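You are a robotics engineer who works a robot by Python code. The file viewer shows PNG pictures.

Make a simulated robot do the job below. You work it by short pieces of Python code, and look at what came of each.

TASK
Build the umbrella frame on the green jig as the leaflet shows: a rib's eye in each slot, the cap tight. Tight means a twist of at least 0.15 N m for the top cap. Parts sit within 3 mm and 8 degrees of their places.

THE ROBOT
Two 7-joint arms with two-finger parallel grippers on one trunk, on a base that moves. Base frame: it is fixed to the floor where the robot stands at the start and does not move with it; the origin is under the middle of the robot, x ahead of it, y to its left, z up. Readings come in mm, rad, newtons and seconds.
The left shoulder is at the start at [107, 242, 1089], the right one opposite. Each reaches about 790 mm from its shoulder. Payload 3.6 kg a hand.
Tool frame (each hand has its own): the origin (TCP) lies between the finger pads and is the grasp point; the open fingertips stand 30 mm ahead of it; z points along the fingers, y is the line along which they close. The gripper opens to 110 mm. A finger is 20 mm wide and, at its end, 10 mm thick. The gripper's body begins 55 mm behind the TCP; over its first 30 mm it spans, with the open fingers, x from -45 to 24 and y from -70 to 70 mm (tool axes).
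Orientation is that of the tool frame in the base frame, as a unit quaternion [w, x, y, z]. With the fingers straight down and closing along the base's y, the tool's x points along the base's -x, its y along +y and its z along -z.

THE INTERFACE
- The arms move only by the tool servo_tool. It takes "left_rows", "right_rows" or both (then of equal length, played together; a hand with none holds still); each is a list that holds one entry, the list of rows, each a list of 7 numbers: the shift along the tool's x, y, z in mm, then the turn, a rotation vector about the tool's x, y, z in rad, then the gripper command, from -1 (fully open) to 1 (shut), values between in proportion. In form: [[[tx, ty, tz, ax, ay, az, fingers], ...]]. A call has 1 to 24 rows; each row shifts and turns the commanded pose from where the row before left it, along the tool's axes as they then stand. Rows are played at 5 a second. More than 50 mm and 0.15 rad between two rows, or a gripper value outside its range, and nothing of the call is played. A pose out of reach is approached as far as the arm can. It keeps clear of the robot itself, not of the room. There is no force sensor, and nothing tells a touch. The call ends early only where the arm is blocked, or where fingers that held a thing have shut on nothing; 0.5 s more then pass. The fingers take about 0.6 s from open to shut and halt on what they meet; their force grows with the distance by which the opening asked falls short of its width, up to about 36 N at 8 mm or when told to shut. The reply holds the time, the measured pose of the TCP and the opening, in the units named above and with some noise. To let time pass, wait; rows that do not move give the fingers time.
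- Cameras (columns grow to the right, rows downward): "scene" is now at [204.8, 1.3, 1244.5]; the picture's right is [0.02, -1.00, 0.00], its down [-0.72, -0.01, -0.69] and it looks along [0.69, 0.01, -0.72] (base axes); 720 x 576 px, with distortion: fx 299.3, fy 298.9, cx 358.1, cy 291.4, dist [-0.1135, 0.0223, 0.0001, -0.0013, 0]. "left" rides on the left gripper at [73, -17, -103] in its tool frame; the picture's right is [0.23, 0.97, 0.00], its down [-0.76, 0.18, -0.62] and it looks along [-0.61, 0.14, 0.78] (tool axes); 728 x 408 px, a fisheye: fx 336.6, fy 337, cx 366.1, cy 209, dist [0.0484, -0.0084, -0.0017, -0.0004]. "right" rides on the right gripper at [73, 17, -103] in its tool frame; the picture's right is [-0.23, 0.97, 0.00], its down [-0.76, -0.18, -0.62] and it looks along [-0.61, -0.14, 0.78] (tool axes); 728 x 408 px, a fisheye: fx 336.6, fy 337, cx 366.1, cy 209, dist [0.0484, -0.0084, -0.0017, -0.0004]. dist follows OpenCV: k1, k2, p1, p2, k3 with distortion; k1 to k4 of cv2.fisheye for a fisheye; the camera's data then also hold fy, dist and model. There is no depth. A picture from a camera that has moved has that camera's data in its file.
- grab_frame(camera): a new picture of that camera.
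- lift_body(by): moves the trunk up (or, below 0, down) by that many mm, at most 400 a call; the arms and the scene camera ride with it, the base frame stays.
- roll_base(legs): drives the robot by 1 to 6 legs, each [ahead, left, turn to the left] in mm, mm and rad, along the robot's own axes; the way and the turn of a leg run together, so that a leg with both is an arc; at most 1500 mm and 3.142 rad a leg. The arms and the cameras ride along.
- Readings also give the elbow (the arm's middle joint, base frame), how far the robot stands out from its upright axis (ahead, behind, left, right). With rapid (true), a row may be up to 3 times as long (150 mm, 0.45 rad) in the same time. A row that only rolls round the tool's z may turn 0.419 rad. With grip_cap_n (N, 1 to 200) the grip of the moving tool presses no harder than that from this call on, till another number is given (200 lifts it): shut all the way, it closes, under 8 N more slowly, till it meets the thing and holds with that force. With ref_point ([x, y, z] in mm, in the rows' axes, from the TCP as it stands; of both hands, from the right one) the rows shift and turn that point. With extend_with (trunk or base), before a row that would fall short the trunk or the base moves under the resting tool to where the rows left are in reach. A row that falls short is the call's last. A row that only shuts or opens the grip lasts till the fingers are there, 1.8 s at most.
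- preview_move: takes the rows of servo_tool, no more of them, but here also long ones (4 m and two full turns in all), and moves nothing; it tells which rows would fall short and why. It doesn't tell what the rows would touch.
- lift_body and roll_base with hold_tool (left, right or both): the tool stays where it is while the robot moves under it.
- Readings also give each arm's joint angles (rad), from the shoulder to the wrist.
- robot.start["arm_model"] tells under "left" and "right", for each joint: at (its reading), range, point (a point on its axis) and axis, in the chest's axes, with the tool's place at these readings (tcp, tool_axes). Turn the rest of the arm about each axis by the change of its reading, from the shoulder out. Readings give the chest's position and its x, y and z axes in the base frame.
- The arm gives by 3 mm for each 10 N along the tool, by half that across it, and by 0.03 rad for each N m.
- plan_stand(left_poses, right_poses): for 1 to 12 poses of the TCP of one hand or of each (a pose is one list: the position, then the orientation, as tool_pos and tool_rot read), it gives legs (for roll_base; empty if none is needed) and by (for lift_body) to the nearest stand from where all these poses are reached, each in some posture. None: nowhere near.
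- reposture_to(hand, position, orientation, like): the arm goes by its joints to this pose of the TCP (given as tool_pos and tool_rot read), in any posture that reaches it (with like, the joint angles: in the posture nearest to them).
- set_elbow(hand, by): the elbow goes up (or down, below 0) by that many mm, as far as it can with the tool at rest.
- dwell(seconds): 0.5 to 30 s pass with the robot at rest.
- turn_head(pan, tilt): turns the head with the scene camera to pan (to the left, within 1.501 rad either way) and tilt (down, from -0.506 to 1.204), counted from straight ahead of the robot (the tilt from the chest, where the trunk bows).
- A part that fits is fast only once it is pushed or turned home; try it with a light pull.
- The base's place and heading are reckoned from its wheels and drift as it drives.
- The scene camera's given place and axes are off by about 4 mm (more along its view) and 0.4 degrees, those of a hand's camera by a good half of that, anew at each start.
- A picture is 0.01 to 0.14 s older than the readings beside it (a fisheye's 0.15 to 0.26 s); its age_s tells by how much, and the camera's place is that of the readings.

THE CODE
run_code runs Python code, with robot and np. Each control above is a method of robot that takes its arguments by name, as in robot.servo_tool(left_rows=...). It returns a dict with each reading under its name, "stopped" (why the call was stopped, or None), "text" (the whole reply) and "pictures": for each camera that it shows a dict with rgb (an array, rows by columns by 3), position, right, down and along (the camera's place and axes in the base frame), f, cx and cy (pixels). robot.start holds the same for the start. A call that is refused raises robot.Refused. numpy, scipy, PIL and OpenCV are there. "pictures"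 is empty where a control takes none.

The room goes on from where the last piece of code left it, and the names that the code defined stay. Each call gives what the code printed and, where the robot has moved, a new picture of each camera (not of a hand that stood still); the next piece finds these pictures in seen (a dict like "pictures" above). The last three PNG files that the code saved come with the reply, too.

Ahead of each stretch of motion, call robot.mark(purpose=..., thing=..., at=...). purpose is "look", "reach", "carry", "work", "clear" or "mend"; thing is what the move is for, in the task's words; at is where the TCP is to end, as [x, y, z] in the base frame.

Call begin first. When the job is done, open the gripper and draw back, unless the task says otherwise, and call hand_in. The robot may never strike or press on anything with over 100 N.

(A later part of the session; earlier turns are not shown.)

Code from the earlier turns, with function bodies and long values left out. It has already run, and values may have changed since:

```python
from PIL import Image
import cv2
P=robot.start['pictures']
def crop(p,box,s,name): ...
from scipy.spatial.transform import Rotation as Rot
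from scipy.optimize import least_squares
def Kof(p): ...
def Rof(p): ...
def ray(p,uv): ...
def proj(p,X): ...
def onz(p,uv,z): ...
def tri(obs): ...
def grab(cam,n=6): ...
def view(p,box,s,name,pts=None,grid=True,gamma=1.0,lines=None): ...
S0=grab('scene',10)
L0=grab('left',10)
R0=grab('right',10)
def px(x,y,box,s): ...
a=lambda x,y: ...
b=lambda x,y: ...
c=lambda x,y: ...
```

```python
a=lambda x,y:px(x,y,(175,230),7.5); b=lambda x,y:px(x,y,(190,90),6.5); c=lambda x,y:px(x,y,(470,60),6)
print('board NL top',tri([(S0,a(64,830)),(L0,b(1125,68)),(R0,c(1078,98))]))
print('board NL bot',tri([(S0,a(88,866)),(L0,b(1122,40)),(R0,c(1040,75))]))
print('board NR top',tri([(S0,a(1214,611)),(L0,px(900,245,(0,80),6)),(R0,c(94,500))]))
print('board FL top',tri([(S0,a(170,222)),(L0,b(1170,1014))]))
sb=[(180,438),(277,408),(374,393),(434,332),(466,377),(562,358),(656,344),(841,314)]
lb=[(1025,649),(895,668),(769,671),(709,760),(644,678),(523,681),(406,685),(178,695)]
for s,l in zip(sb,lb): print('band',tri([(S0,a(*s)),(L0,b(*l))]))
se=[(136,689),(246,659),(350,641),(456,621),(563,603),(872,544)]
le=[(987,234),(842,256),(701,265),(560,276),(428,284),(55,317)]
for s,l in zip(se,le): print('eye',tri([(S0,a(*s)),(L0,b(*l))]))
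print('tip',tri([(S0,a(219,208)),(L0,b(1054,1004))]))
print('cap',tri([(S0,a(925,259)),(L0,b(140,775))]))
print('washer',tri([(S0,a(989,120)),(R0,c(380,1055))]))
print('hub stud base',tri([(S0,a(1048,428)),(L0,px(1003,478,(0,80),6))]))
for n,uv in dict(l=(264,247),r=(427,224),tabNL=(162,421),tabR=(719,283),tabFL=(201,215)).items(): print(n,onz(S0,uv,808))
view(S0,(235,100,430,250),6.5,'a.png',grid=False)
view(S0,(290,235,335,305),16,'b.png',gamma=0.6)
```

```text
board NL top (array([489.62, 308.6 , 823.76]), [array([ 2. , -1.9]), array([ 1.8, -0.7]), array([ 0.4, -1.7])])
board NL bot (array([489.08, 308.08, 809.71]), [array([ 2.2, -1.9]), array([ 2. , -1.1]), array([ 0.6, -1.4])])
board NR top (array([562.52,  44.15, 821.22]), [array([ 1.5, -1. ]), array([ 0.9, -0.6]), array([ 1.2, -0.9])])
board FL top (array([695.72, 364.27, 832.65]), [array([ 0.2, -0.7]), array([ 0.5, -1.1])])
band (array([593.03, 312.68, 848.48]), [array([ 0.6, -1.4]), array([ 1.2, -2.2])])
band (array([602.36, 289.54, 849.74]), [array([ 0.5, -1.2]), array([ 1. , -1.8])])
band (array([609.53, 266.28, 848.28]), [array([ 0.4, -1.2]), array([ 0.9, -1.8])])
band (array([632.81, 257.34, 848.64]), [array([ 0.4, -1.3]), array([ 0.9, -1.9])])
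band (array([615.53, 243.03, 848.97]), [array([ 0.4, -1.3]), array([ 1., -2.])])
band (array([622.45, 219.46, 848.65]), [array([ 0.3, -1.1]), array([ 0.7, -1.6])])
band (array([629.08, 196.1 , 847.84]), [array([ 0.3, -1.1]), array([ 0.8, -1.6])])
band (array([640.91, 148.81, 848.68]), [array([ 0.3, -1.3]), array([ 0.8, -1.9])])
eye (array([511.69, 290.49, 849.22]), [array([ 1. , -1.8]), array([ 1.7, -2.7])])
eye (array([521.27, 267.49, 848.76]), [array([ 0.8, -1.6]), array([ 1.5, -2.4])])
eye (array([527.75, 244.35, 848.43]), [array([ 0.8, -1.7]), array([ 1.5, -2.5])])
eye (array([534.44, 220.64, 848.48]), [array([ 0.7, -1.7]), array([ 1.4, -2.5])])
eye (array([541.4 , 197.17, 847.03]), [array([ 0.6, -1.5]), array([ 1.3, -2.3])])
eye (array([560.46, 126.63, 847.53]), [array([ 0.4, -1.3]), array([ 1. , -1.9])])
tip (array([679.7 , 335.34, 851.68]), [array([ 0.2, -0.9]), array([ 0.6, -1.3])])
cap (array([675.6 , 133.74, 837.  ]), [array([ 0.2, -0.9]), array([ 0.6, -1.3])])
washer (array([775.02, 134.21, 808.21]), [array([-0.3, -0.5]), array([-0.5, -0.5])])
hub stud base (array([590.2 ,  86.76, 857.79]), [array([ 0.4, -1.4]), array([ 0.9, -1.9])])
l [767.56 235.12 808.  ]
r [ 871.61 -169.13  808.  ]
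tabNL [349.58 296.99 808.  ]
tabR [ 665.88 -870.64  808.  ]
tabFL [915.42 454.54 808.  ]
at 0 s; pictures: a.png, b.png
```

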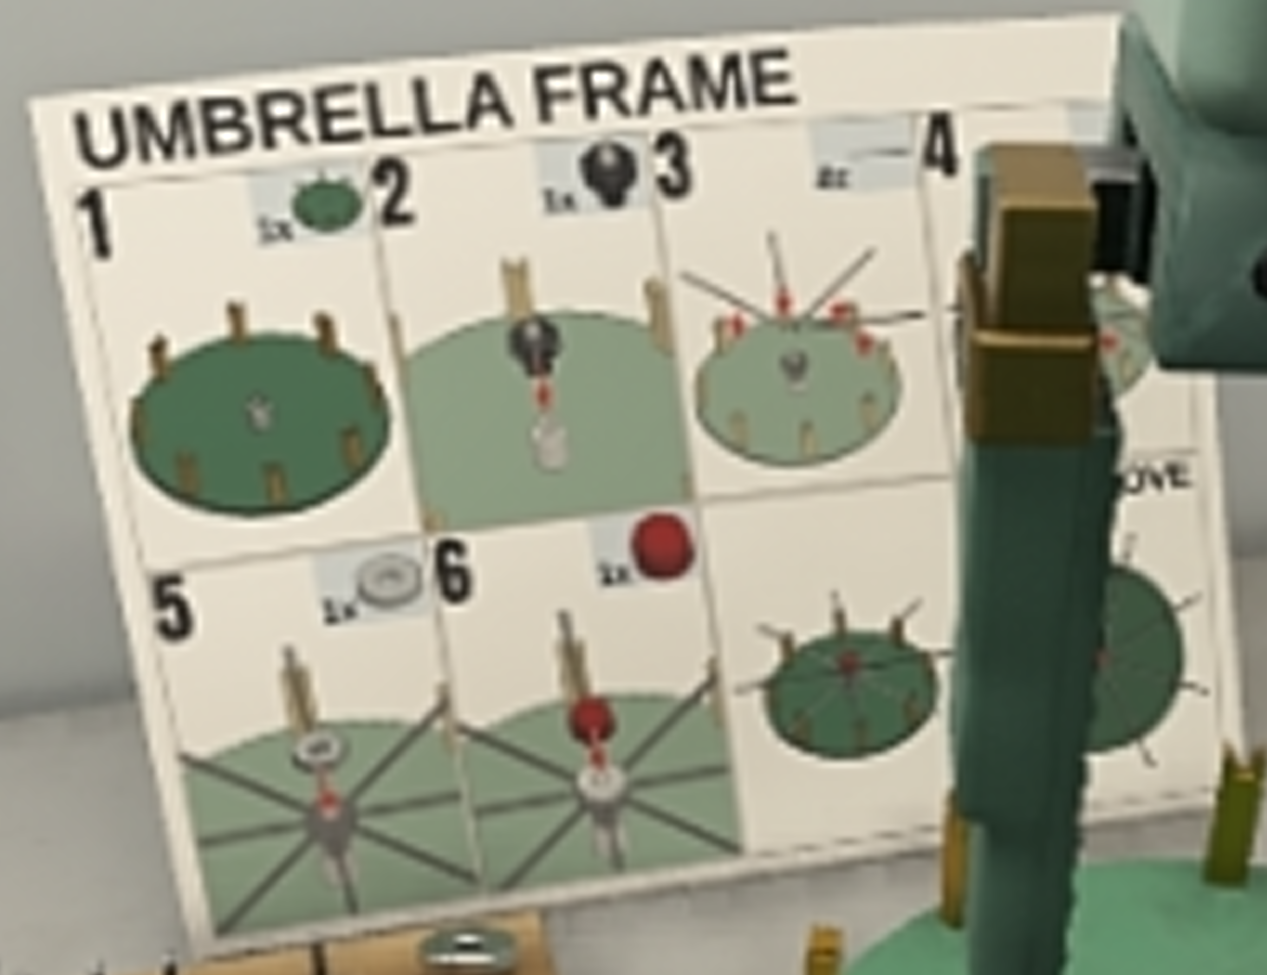

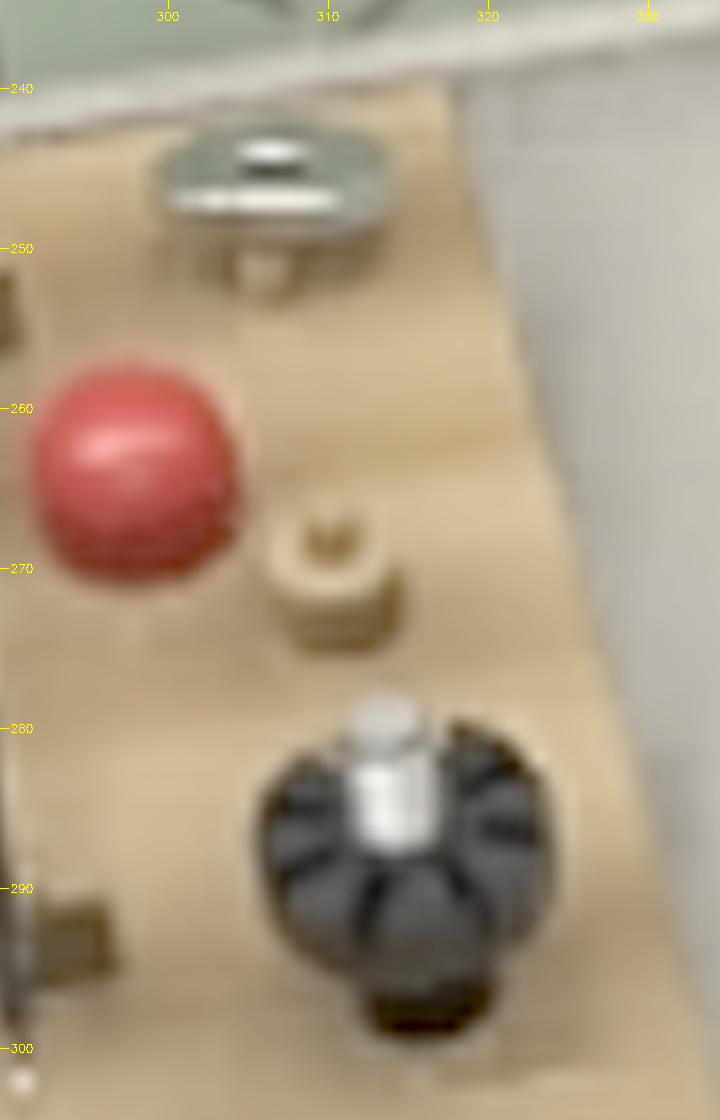

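```python
AM=robot.start['arm_model']
def fk(hand,q,chest):
    m=AM[hand]; R=np.eye(3);t=np.zeros(3); pts=[]
    for i in range(7):
        ax=np.array(m['axis'][i]);ax=ax/np.linalg.norm(ax);p=np.array(m['point'][i])
        pts.append(R@p+t)
        Ri=Rot.from_rotvec(ax*(q[i]-m['at'][i])).as_matrix()
        t=t+R@(p-Ri@p);R=R@Ri
    cp,CR=chest
    TA=np.array(m['tool_axes'])
    return cp+CR@(R@np.array(m['tcp'])+t),CR@R@TA.T,[cp+CR@p for p in pts]
def chest_of(r): return np.array(r['chest position']),np.array(r['chest axes']).T
st=robot.start
print(fk('left',st['left_joint angles'],chest_of(st)))
def Rz(d): return Rot.from_euler('z',d,degrees=True).as_matrix()
RD=np.diag([-1.,1,-1])
def Rdown(yaw): return Rz(yaw)@RD
def quat(R):
    x,y,z,w=Rot.from_matrix(R).as_quat(); return [float(w),float(x),float(y),float(z)]
def mat(q): return Rot.from_quat([q[1],q[2],q[3],q[0]]).as_matrix()
def ik(hand,pos,R,chest,q0,ez=None,free7=False):
    lo,hi=np.array(AM[hand]['range']).T.copy()
    if free7: lo[6]=-9;hi[6]=9
    q0=np.clip(q0,lo+1e-3,hi-1e-3)
    def f(q):
        p,Rr,pts=fk(hand,q,chest)
        return np.r_[p-pos,300*Rot.from_matrix(Rr@R.T).as_rotvec(),0.5*(q-q0),0 if ez is None else 0.1*(pts[3][2]-ez)]
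    s=least_squares(f,q0,bounds=(lo,hi))
    return s.x,np.linalg.norm(s.fun[:6]),fk(hand,s.x,chest)[2][3]
for z in (200,300,400): print(onz(S0,(358,562),z))
cp,CR=chest_of(st)
print(ik('left',np.array(st['left_tool_pos']),Rdown(0),(cp,CR),np.array([2.384,1.086,-1.651,1.977,1.46,2.344,0.41])))
tg={'rib1':([555,302,872],15),'rib8':([604,138,872],15),'hub':([590,87,872],15),'washer':([720,120,865],15),'stray':([680,270,872],15),'jigfar':([740,-140,885],-6),'jigright':([673,-193,885],-6),'jignear':([620,-126,885],-6),'jigleft':([687,-73,885],-6),'jigup':([680,-133,950],-6)}
for (u,v,h) in [(80,-230,15),(80,-180,15),(80,-200,0)]:
    b0=Rz(15)@np.array([u,v,0]); ch=(b0+Rz(h)@cp,Rz(h)@CR); print('stand',b0,h)
    for ez in (1080,1180):
      for n,(p,y) in tg.items():
        print(ez,n,*ik('left',np.array(p,float),Rdown(y),ch,np.array([2.384,1.086,-1.651,1.977,1.46,2.344,0.41]),ez))
```

```text
(array([ 436.32,  298.39, 1078.82]), array([[-1., -0.,  0.],
       [-0.,  1., -0.],
       [-0., -0., -1.]]), [array([ 107.47,  173.2 , 1088.47]), array([ 107.47,  241.2 , 1088.46]), array([ 144.25,  324.03, 1111.86]), array([ 253.  ,  503.71, 1178.46]), array([ 324.91,  450.48, 1215.1 ]), array([ 436.09,  298.49, 1268.78]), array([ 436.13,  298.39, 1213.82])])
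[185.84   0.12 200.  ]
[187.66   0.24 300.  ]
[189.47   0.35 400.  ]
(array([ 1.98, -0.4 ,  1.16,  1.77, -0.01,  2.86,  0.38]), np.float64(91.54124668901628), array([ 399.29,  143.94, 1148.2 ]))
stand [ 136.8  -201.46    0.  ] 15
1080 rib1 [ 1.43 -0.4   1.12  1.65  1.02  2.4   1.13] 2.1513430719791358 [473.7   37.33 986.63]
1080 rib8 [ 0.98 -0.4   0.36  1.6   1.19  2.86  1.44] 58.86698889979834 [415.3    6.45 890.57]
1080 hub [ 0.79 -0.4   0.11  1.74  1.33  2.86  1.63] 79.80934807959119 [376.42 -10.5  856.07]
1080 washer [ 1.36  0.17 -0.67  1.06  2.86  2.53  2.64] 1.1778520427249415 [448.12 168.27 972.48]
1080 stray [ 1.79 -0.38  1.62  1.08  0.99  1.83  1.87] 0.006294511192452064 [ 491.29   51.21 1079.17]
1080 jigfar [ 1.49 -0.4  -0.71  0.68  2.86  2.32  2.71] 9.882019928201505 [ 477.19   -4.82 1020.19]
1080 jigright [ 1.4  -0.39 -0.9   0.98  2.86  2.53  2.83] 1.046631094799516 [468.37  -7.95 991.28]
1080 jignear [ 1.33 -0.08 -1.02  1.49  2.86  2.82  2.8 ] 1.2260413353879318 [462.14  85.45 958.58]
1080 jigleft [ 1.38 -0.09 -0.88  1.21  2.86  2.67  2.63] 1.0814108897821544 [468.71  86.26 974.21]
1080 jigup [ 1.54 -0.23 -0.91  1.11  2.86  2.79  2.64] 0.6073003605054826 [ 484.74   46.15 1024.97]
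1180 rib1 [ 1.45 -0.4   1.15  1.64  1.02  2.36  1.14] 4.648022680544386 [475.76  38.23 992.6 ]
1180 rib8 [ 0.99 -0.4   0.36  1.59  1.19  2.86  1.43] 58.915116435564826 [416.37   6.85 891.75]
1180 hub [ 0.79 -0.4   0.12  1.73  1.33  2.86  1.63] 79.83169197448682 [377.29 -10.21 856.72]
1180 washer [ 1.37  0.17 -0.67  1.05  2.86  2.53  2.64] 2.272734922295105 [448.88 167.65 973.68]
1180 stray [ 2.19 -0.17  2.52  1.08  0.38  1.27  2.28] 0.023794253074903033 [ 475.51  101.24 1178.09]
1180 jigfar [ 1.49 -0.4  -0.71  0.68  2.86  2.32  2.71] 9.948495604406453 [ 477.34   -4.77 1020.79]
1180 jigright [ 1.4  -0.4  -0.9   0.97  2.86  2.53  2.83] 2.230929321540236 [468.57  -9.1  992.69]
1180 jignear [ 1.34 -0.08 -1.02  1.49  2.86  2.82  2.8 ] 2.2273503082229653 [462.62  85.2  959.59]
1180 jigleft [ 1.38 -0.09 -0.89  1.2   2.86  2.67  2.63] 2.0960788752008597 [469.16  85.74 975.24]
1180 jigup [ 1.55 -0.23 -0.92  1.11  2.86  2.79  2.63] 1.6999668491117155 [ 484.96   45.46 1026.17]
stand [ 123.86 -153.16    0.  ] 15
1080 rib1 [ 1.22 -0.4   0.81  1.69  0.83  2.86  0.92] 7.355688443444692 [438.53  74.79 938.72]
1080 rib8 [ 0.91 -0.4   0.17  1.57  1.32  2.86  1.65] 65.97098993575297 [390.5   46.54 879.4 ]
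1080 hub [ 0.77 -0.4  -0.04  1.68  1.43  2.86  1.83] 80.9311150719891 [359.82  32.48 854.64]
1080 washer [ 1.39  0.06 -0.69  0.98  2.86  2.48  2.73] 1.1900781380431273 [449.17 182.88 979.35]
1080 stray [ 1.48 -0.4   0.97  1.1   1.23  2.29  1.76] 1.6388200616456843 [ 466.81   85.26 1006.34]
1080 jigfar [ 1.44 -0.4  -0.76  0.81  2.86  2.33  2.79] 46.099789737790296 [ 459.67   41.31 1004.22]
1080 jigright [ 1.36 -0.4  -0.92  1.06  2.86  2.5   2.91] 39.20586362377567 [450.91  35.93 981.53]
1080 jignear [ 1.35 -0.24 -1.01  1.31  2.86  2.72  2.86] 1.1202835774036886 [453.67  84.07 968.3 ]
1080 jigleft [ 1.41 -0.25 -0.86  1.01  2.86  2.55  2.69] 1.0459772301282906 [461.46  84.67 988.93]
1080 jigup [ 1.57 -0.4  -0.85  0.88  2.86  2.64  2.71] 2.7837641808378093 [ 467.79   41.73 1040.45]
1180 rib1 [ 1.22 -0.4   0.81  1.69  0.82  2.86  0.91] 7.7089365191084145 [439.33  75.1  940.12]
1180 rib8 [ 0.92 -0.4   0.17  1.57  1.32  2.86  1.65] 66.0079028271837 [391.49  46.89 880.37]
1180 hub [ 0.77 -0.4  -0.04  1.68  1.43  2.86  1.84] 80.95224802181627 [360.66  32.75 855.26]
1180 washer [ 1.39  0.05 -0.69  0.97  2.86  2.48  2.73] 2.379874689418729 [449.95 181.95 980.76]
1180 stray [ 1.5  -0.4   1.01  1.08  1.22  2.26  1.78] 4.049065478268977 [ 468.35   86.28 1011.95]
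1180 jigfar [ 1.44 -0.4  -0.76  0.81  2.86  2.34  2.78] 46.11508053490725 [ 459.84   41.36 1004.78]
1180 jigright [ 1.36 -0.4  -0.92  1.06  2.86  2.51  2.91] 39.228309449136084 [451.14  35.99 982.12]
1180 jignear [ 1.35 -0.24 -1.01  1.3   2.86  2.72  2.85] 2.114951501679741 [454.04  83.6  969.3 ]
1180 jigleft [ 1.42 -0.26 -0.85  1.    2.86  2.55  2.69] 2.195998138716902 [461.83  83.65 990.25]
1180 jigup [ 1.58 -0.4  -0.85  0.88  2.86  2.64  2.7 ] 3.0072540168651107 [ 467.91   41.76 1041.17]
stand [ 129.04 -172.48    0.  ] 0
1080 rib1 [ 1.79 -0.27  1.63  1.91  1.04  1.83  1.19] 0.00417164087581406 [ 544.79   13.29 1079.65]
1080 rib8 [ 1.11 -0.4   0.79  1.83  0.85  2.86  1.09] 54.28749546644897 [474.82 -34.09 912.89]
1080 hub [ 0.77 -0.4   0.41  1.97  1.13  2.86  1.43] 86.95910876961975 [405.25 -42.39 848.95]
1080 washer [ 1.27 -0.4   0.77  1.44  1.09  2.65  1.6 ] 1.7746240796583133 [499.83 -34.42 953.51]
1080 stray [ 1.79 -0.27  1.62  1.45  1.01  1.83  1.64] 0.004884492354706605 [ 545.01   14.56 1079.46]
1080 jigfar [ 1.41 -0.04 -0.79  1.07  2.86  2.58  2.76] 1.0493288521720507 [530.2   35.81 984.32]
1080 jigright [ 1.36 -0.05 -0.92  1.32  2.86  2.73  2.92] 1.1275701375605012 [522.72  28.43 967.46]
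1080 jignear [ 0.74 -0.4  -0.26  1.66  1.57  2.86  2.  ] 94.28390368322529 [396.75 -60.13 852.02]
1080 jigleft [ 1.03 -0.4   0.04  1.36  1.47  2.86  1.79] 62.629033161892785 [460.43 -52.06 905.56]
1080 jigup [ 1.46  0.09 -0.89  1.41  2.86  2.86  2.77] 22.550349539417116 [536.14  74.06 996.94]
1180 rib1 [ 2.15 -0.18  2.    1.91  0.98  1.33  1.43] 0.005581348602265696 [ 534.8    38.3  1179.52]
1180 rib8 [ 1.12 -0.4   0.8   1.83  0.84  2.86  1.09] 54.376630444359684 [476.53 -33.91 915.13]
1180 hub [ 0.77 -0.4   0.42  1.96  1.13  2.86  1.43] 86.99031820831964 [406.69 -42.27 849.92]
1180 washer [ 1.28 -0.4   0.78  1.44  1.09  2.64  1.6 ] 3.20166901553147 [500.93 -34.22 955.53]
1180 stray [ 2.16 -0.14  2.17  1.45  0.75  1.31  1.94] 0.008476562676962817 [ 535.75   48.12 1179.15]
1180 jigfar [ 1.41 -0.04 -0.79  1.06  2.86  2.58  2.75] 2.1429477185780184 [530.52  34.93 985.52]
1180 jigright [ 1.36 -0.06 -0.93  1.32  2.86  2.73  2.92] 2.1208670564011047 [523.07  27.96 968.46]
1180 jignear [ 0.75 -0.4  -0.26  1.66  1.57  2.86  2.  ] 94.3045271189043 [397.8  -60.1  852.73]
1180 jigleft [ 1.04 -0.4   0.04  1.35  1.47  2.86  1.8 ] 62.68193961878925 [461.68 -51.98 907.04]
1180 jigup [ 1.46  0.09 -0.89  1.4   2.86  2.86  2.77] 22.601865028728554 [536.42  73.46 997.82]
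at 0 s; pictures: none, as the robot has not moved
```

```python
qL=np.array(st['left_joint angles'])
for (u,v,h,dz) in [(80,-250,15,0),(80,-250,15,60),(110,-270,15,60),(80,-200,0,60)]:
    b0=Rz(15)@np.array([u,v,dz]); ch=(b0+Rz(h)@cp,Rz(h)@CR); print('stand',b0,h)
    for q0 in (qL,np.r_[qL[:4],-2.02,2.344,-3.07]):
      for n,(p,y) in tg.items():
        print('%9s'%n,*[np.round(x,2) for x in ik('left',np.array(p,float),Rdown(y),ch,q0,1100,True)])
      print()
```

```text
stand [ 141.98 -220.78    0.  ] 15
     rib1 [ 1.93  1.12 -1.81  1.62  2.14 -1.72  1.03] 0.0 [ 270.56  340.78 1099.94]
     rib8 [ 1.89  0.78 -1.75  1.74  2.13 -1.73  1.47] 0.0 [ 364.15  295.7  1099.96]
      hub [ 1.88  0.72 -1.74  1.84  2.11 -1.73  1.65] 0.0 [ 380.55  283.28 1099.96]
   washer [ 1.88  0.39 -1.82  1.09  2.24 -1.68  1.18] 0.0 [ 447.75  207.81 1099.93]
    stray [ 1.89  0.67 -1.82  1.06  2.24 -1.71  0.89] 0.0 [ 392.93  272.7  1099.92]
   jigfar [ 1.88 -0.26 -1.81  0.68  2.35 -1.76  1.1 ] 0.01 [ 495.31   12.84 1099.94]
 jigright [ 1.87 -0.18 -1.7   1.1   2.23 -1.78  1.46] 0.0 [ 496.46   35.15 1099.98]
  jignear [ 1.86  0.12 -1.67  1.56  2.17 -1.78  1.63] 0.0 [ 483.8   128.29 1099.97]
  jigleft [ 1.86  0.13 -1.69  1.28  2.2  -1.78  1.33] 0.0 [ 483.    130.97 1099.97]
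    jigup [ 1.84 -0.03 -1.43  1.2   2.27 -2.12  1.59] 0.0 [ 493.29   84.68 1100.07]

     rib1 [ 1.93  1.12 -1.81  1.62 -2.06  1.72 -3.17] 0.0 [ 270.74  340.72 1099.98]
     rib8 [ 1.89  0.78 -1.75  1.74 -2.07  1.73 -2.73] 0.0 [ 364.3   295.6  1099.95]
      hub [ 1.88  0.72 -1.74  1.84 -2.09  1.73 -2.56] 0.0 [ 380.69  283.17 1099.94]
   washer [ 1.88  0.39 -1.82  1.09 -1.92  1.68 -2.98] 0.0 [ 447.88  207.62 1099.88]
    stray [ 1.89  0.67 -1.82  1.05 -1.94  1.71 -3.29] 0.0 [ 393.11  272.54 1099.91]
   jigfar [ 1.88 -0.26 -1.81  0.68 -1.88  1.76 -3.13] 0.01 [ 495.29   12.48 1099.82]
 jigright [ 1.87 -0.19 -1.7   1.1  -2.02  1.78 -2.79] 0.0 [ 496.45   34.93 1099.93]
  jignear [ 1.86  0.12 -1.67  1.56 -2.08  1.78 -2.62] 0.0 [ 483.85  128.12 1099.95]
  jigleft [ 1.86  0.12 -1.69  1.28 -2.05  1.78 -2.91] 0.0 [ 483.05  130.78 1099.95]
    jigup [ 1.84 -0.03 -1.43  1.2  -2.33  2.12 -3.01] 0.0 [ 493.31   84.51 1100.13]

stand [ 141.98 -220.78   60.  ] 15
     rib1 [ 1.5   1.1  -1.4   1.59  1.96 -1.75  1.02] 0.0 [ 270.13  337.22 1100.16]
     rib8 [ 1.62  0.78 -1.57  1.7   1.95 -1.75  1.47] 0.0 [ 362.22  292.71 1100.04]
      hub [ 1.63  0.71 -1.6   1.8   1.94 -1.75  1.64] 0.0 [ 378.13  280.65 1100.02]
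   washer [ 1.66  0.38 -1.6   1.03  2.01 -1.71  1.18] 0.0 [ 446.37  203.33 1100.06]
    stray [ 1.63  0.65 -1.5   1.01  2.01 -1.74  0.89] 0.0 [ 392.95  267.88 1100.1 ]
   jigfar [ 1.64 -0.28 -1.5   0.62  1.95 -1.82  1.09] 0.01 [ 491.08    5.79 1100.3 ]
 jigright [ 1.66 -0.19 -1.6   1.06  2.   -1.81  1.46] 0.0 [ 492.85   32.3  1100.07]
  jignear [ 1.67  0.11 -1.62  1.53  1.99 -1.81  1.63] 0.0 [ 480.6   126.55 1100.01]
  jigleft [ 1.66  0.12 -1.58  1.25  2.   -1.81  1.33] 0.0 [ 480.15  128.08 1100.04]
    jigup [ 1.64 -0.03 -1.33  1.22  2.06 -2.16  1.59] 0.0 [ 490.11   81.93 1100.14]

     rib1 [ 1.5   1.1  -1.41  1.59 -2.26  1.75 -3.2 ] 0.0 [ 270.31  337.17 1100.21]
     rib8 [ 1.62  0.78 -1.57  1.7  -2.27  1.75 -2.75] 0.0 [ 362.37  292.61 1100.05]
      hub [ 1.63  0.71 -1.6   1.8  -2.29  1.75 -2.58] 0.0 [ 378.27  280.54 1100.02]
   washer [ 1.66  0.38 -1.6   1.03 -2.18  1.71 -3.  ] 0.0 [ 446.49  203.12 1100.03]
    stray [ 1.63  0.65 -1.5   1.   -2.21  1.74 -3.32] 0.0 [ 393.13  267.72 1100.12]
   jigfar [ 1.64 -0.28 -1.5   0.61 -2.33  1.82 -3.19] 0.01 [ 491.02    5.35 1100.22]
 jigright [ 1.66 -0.19 -1.6   1.06 -2.28  1.81 -2.82] 0.0 [ 492.84   32.07 1100.04]
  jignear [ 1.67  0.11 -1.62  1.53 -2.29  1.81 -2.65] 0.0 [ 480.65  126.37 1100.  ]
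  jigleft [ 1.66  0.12 -1.58  1.25 -2.28  1.81 -2.94] 0.0 [ 480.21  127.89 1100.05]
    jigup [ 1.64 -0.03 -1.33  1.22 -2.58  2.16 -3.05] 0.0 [ 490.14   81.78 1100.25]

stand [ 176.13 -232.33   60.  ] 15
     rib1 [ 1.41  1.21 -1.32  1.69  1.95 -1.75  1.01] 0.0 [ 269.72  333.65 1100.25]
     rib8 [ 1.59  0.89 -1.55  1.84  1.93 -1.75  1.5 ] 0.0 [ 366.82  299.67 1100.05]
      hub [ 1.61  0.82 -1.6   1.94  1.92 -1.76  1.68] 0.0 [ 385.56  288.47 1100.03]
   washer [ 1.65  0.52 -1.59  1.26  1.99 -1.71  1.27] 0.0 [ 454.84  227.26 1100.04]
    stray [ 1.6   0.79 -1.49  1.2   1.99 -1.74  0.95] 0.0 [ 393.25  283.35 1100.09]
   jigfar [ 1.66 -0.09 -1.57  1.01  2.   -1.81  1.3 ] 0.0 [ 526.08   53.54 1100.08]
 jigright [ 1.66 -0.08 -1.62  1.31  2.   -1.81  1.6 ] 0.0 [ 525.94   55.16 1100.03]
  jignear [ 1.67  0.2  -1.64  1.71  1.98 -1.81  1.73] 0.0 [ 506.59  139.24 1100.  ]
  jigleft [ 1.66  0.23 -1.59  1.46  1.99 -1.81  1.44] 0.0 [ 502.7   148.92 1100.02]
    jigup [ 1.64  0.07 -1.37  1.44  2.12 -2.15  1.71] 0.0 [ 517.86  103.55 1100.1 ]

     rib1 [ 1.41  1.2  -1.32  1.69 -2.27  1.75 -3.21] 0.0 [ 269.91  333.63 1100.3 ]
     rib8 [ 1.59  0.89 -1.55  1.84 -2.29  1.75 -2.72] 0.0 [ 366.98  299.59 1100.06]
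      hub [ 1.61  0.82 -1.6   1.94 -2.31  1.76 -2.54] 0.0 [ 385.71  288.38 1100.03]
   washer [ 1.65  0.52 -1.59  1.26 -2.2   1.71 -2.92] 0.0 [ 454.97  227.1  1100.03]
    stray [ 1.6   0.79 -1.49  1.2  -2.22  1.74 -3.27] 0.0 [ 393.43  283.23 1100.12]
   jigfar [ 1.66 -0.09 -1.57  1.01 -2.28  1.81 -2.98] 0.0 [ 526.1    53.3  1100.07]
 jigright [ 1.66 -0.08 -1.62  1.31 -2.28  1.81 -2.68] 0.0 [ 525.95   54.97 1100.01]
  jignear [ 1.67  0.2  -1.63  1.71 -2.3   1.81 -2.55] 0.0 [ 506.66  139.07 1099.99]
  jigleft [ 1.66  0.23 -1.59  1.46 -2.28  1.81 -2.84] 0.0 [ 502.77  148.75 1100.03]
    jigup [ 1.64  0.07 -1.37  1.44 -2.51  2.15 -2.92] 0.0 [ 517.91  103.41 1100.17]

stand [ 129.04 -172.48   60.  ] 0
     rib1 [ 0.53  1.43 -0.45  1.87  1.93 -1.75  1.16] 0.02 [ 277.69  375.67 1100.79]
     rib8 [ 1.5   1.11 -1.47  1.96  1.92 -1.76  1.66] 0.0 [ 394.98  334.69 1100.14]
      hub [ 1.55  1.01 -1.54  2.04  1.9  -1.76  1.84] 0.0 [ 419.88  318.17 1100.08]
   washer [ 1.61  0.78 -1.55  1.41  1.97 -1.71  1.43] 0.0 [ 474.49  266.74 1100.07]
    stray [ 1.5   1.09 -1.38  1.41  1.98 -1.75  1.12] 0.0 [ 399.7   331.83 1100.18]
   jigfar [ 1.66  0.11 -1.55  1.04  2.   -1.81  1.4 ] 0.0 [ 546.06   73.54 1100.09]
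 jigright [ 1.66  0.08 -1.59  1.29  2.   -1.81  1.68] 0.0 [ 546.08   66.04 1100.05]
  jignear [ 1.66  0.35 -1.61  1.72  1.98 -1.81  1.84] 0.0 [ 535.3   149.74 1100.02]
  jigleft [ 1.65  0.42 -1.57  1.51  1.99 -1.81  1.56] 0.0 [ 529.51  168.68 1100.03]
    jigup [ 1.64  0.25 -1.34  1.45  2.12 -2.15  1.81] 0.0 [ 542.08  118.44 1100.11]

     rib1 [ 0.53  1.43 -0.46  1.87 -2.29  1.75 -3.06] 0.02 [ 277.88  375.66 1100.84]
     rib8 [ 1.5   1.11 -1.47  1.96 -2.31  1.76 -2.57] 0.0 [ 395.13  334.6  1100.14]
      hub [ 1.55  1.01 -1.54  2.04 -2.33  1.76 -2.39] 0.0 [ 420.02  318.06 1100.07]
   washer [ 1.61  0.78 -1.55  1.41 -2.22  1.71 -2.76] 0.0 [ 474.61  266.59 1100.05]
    stray [ 1.5   1.09 -1.39  1.41 -2.24  1.75 -3.1 ] 0.0 [ 399.87  331.73 1100.21]
   jigfar [ 1.66  0.11 -1.55  1.04 -2.28  1.81 -2.88] 0.0 [ 546.06   73.31 1100.06]
 jigright [ 1.66  0.08 -1.59  1.29 -2.28  1.81 -2.6 ] 0.0 [ 546.07   65.84 1100.01]
  jignear [ 1.66  0.35 -1.61  1.72 -2.3   1.81 -2.44] 0.0 [ 535.34  149.57 1099.99]
  jigleft [ 1.65  0.42 -1.57  1.51 -2.28  1.81 -2.72] 0.0 [ 529.57  168.51 1100.03]
    jigup [ 1.64  0.25 -1.34  1.45 -2.51  2.15 -2.82] 0.0 [ 542.11  118.3  1100.17]
at 0 s; pictures: none, as the robot has not moved
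```

```python
b0=Rz(15)@np.array([122,-260,0]); d=Rz(-7.5)@(b0-np.array([1.9,-2.1,0]))/0.997
print(b0,d)
robot.mark(purpose='reach',thing='umbrella parts and green jig on the bench',at=list(map(float,b0+Rz(15)@np.array([434,301,1079]))))
r=robot.roll_base(legs=[[float(d[0]),float(d[1]),0.263]])
print(r['text'])
```

```text
[ 185.14 -219.56    0.  ] [ 153.74 -240.24    0.  ]
time_s: 2.8
left_tool_pos: [533.3, 180.9, 1078.6]
left_tool_rot: [-0.001, -0.126, 0.992, 0.0]
left_finger_gap: 109.9
left_joint angles: [2.384, 1.084, -1.651, 1.977, 2.859, -2.342, 1.812]
left_elbow: [306.0, 334.2, 1181.4]
right_tool_pos: [597.7, -202.9, 1119.9]
right_tool_rot: [-0.001, -0.125, 0.992, 0.0]
right_finger_gap: 110.2
right_joint angles: [2.464, 0.501, -1.576, 1.89, -1.628, 2.065, -2.417]
right_elbow: [600.0, -486.3, 1264.6]
trunk travel left (down, up): [-207.0, 556.0]
robot x, y, heading: [186.7, -217.9, 0.254]
stands out: [491.0, 327.0, 571.0, 422.0]
chest position: [271.4, -195.0, 1094.5]
chest axes: [[0.9393, 0.2415, -0.2436], [-0.2491, 0.9685, -0.0003], [0.2359, 0.061, 0.9699]]
head pan, tilt: [0.016, 0.805]
at 3 s; pictures: scene, right, left
```

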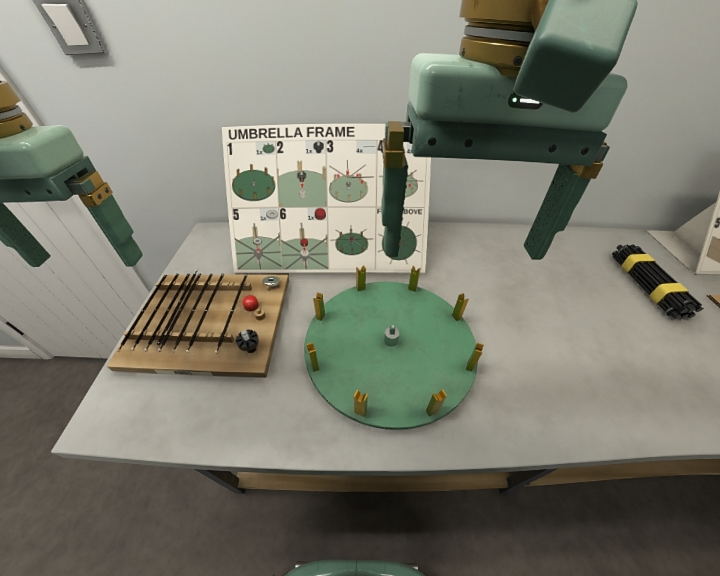

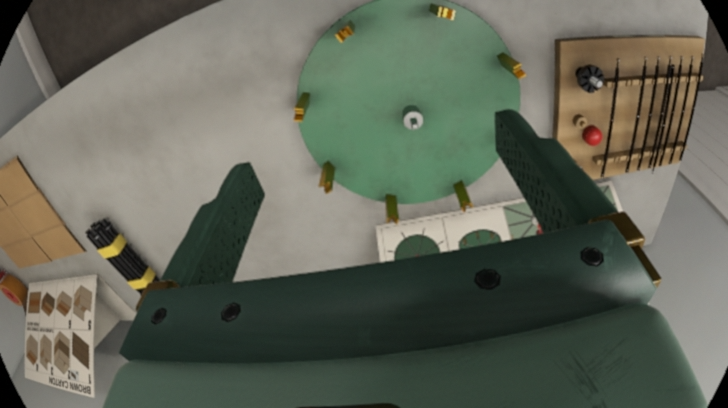

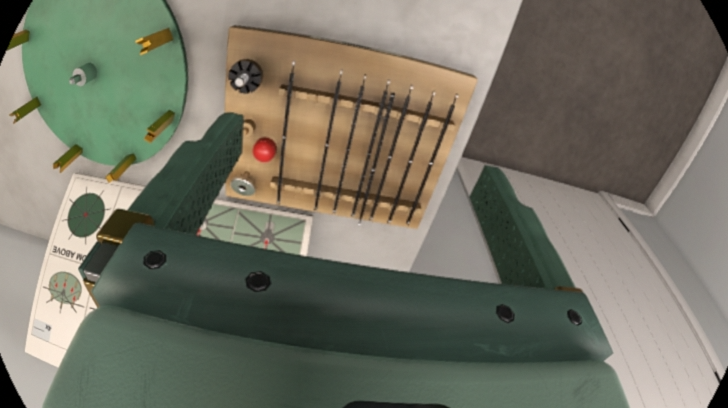

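```python
last=r
S1=grab('scene',10);L1=grab('left',10);R1=grab('right',10)
view(S1,(100,260,300,385),6.5,'a.png',gamma=0.8)
view(L1,(215,20,485,235),4.8,'b.png',gamma=0.8)
view(R1,(545,25,715,190),6.5,'c.png',gamma=0.8)
```

```text
at 3 s; pictures: a.png, b.png, c.png
```

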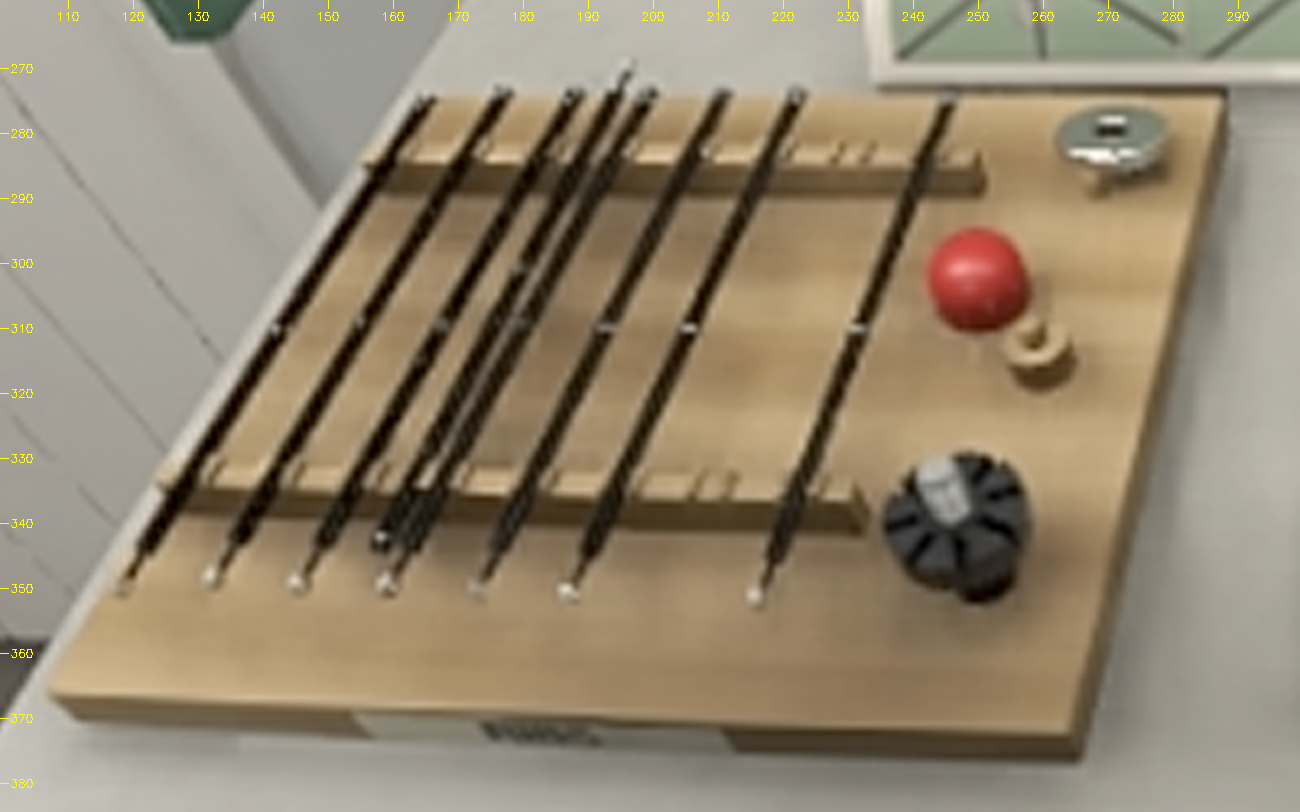

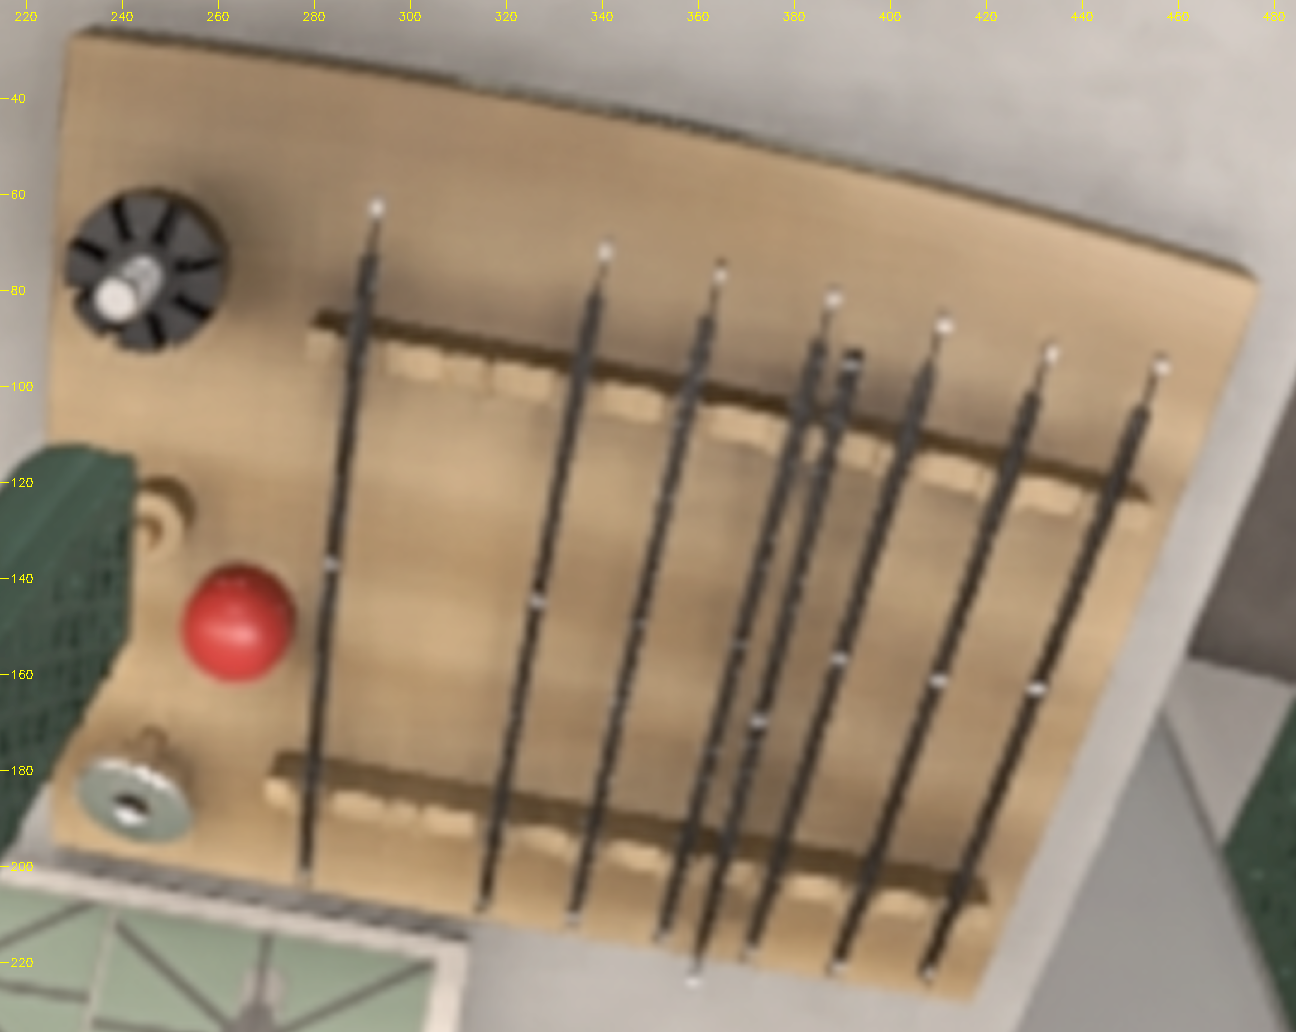

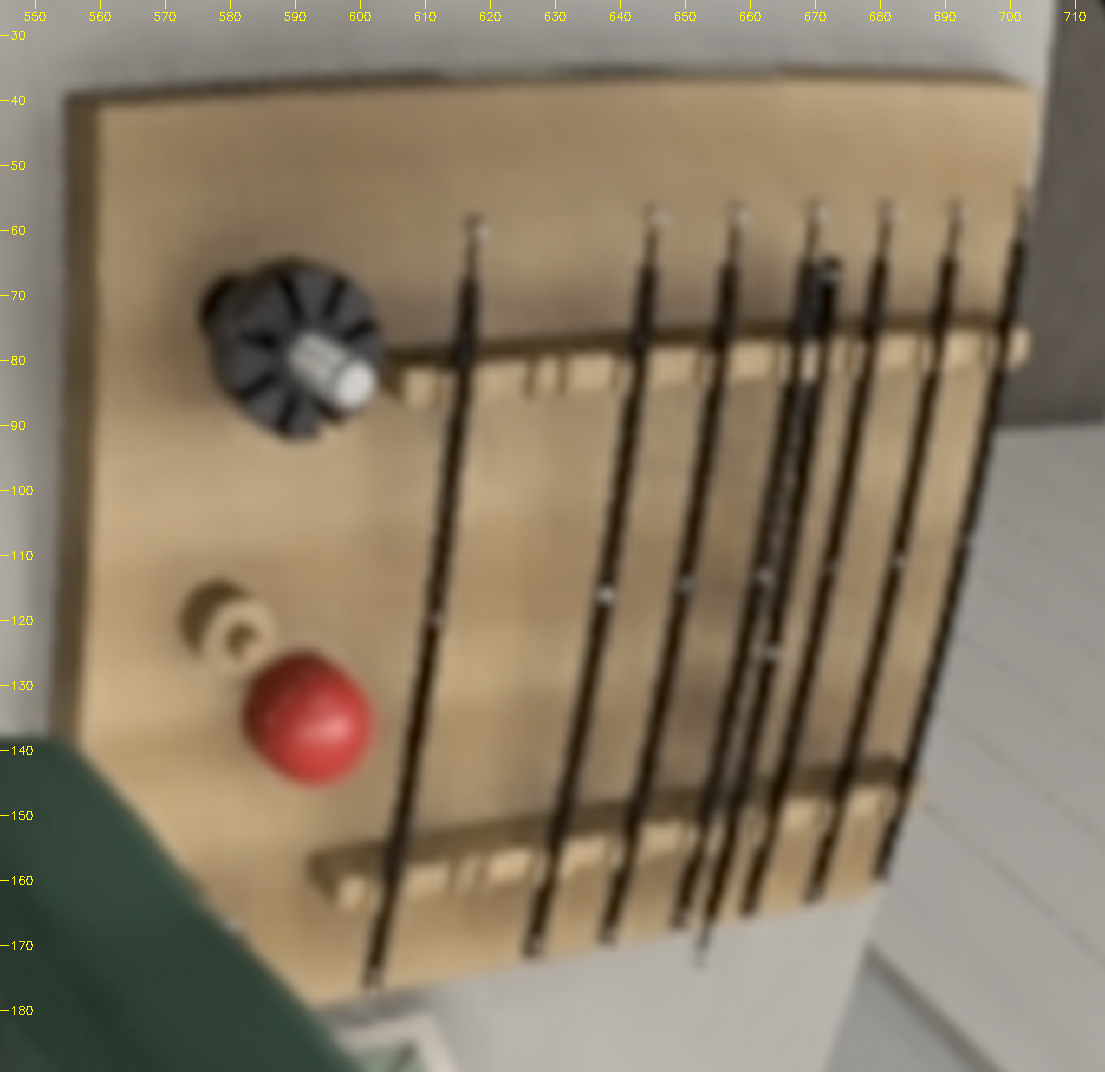

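```python
view(S1,(295,260,495,435),6.5,'a.png',gamma=0.8)
view(L1,(0,0,200,190),6,'b.png',gamma=0.8)
view(R1,(285,0,535,230),5,'c.png',gamma=0.8)
```

```text
at 3 s; pictures: a.png, b.png, c.png
```

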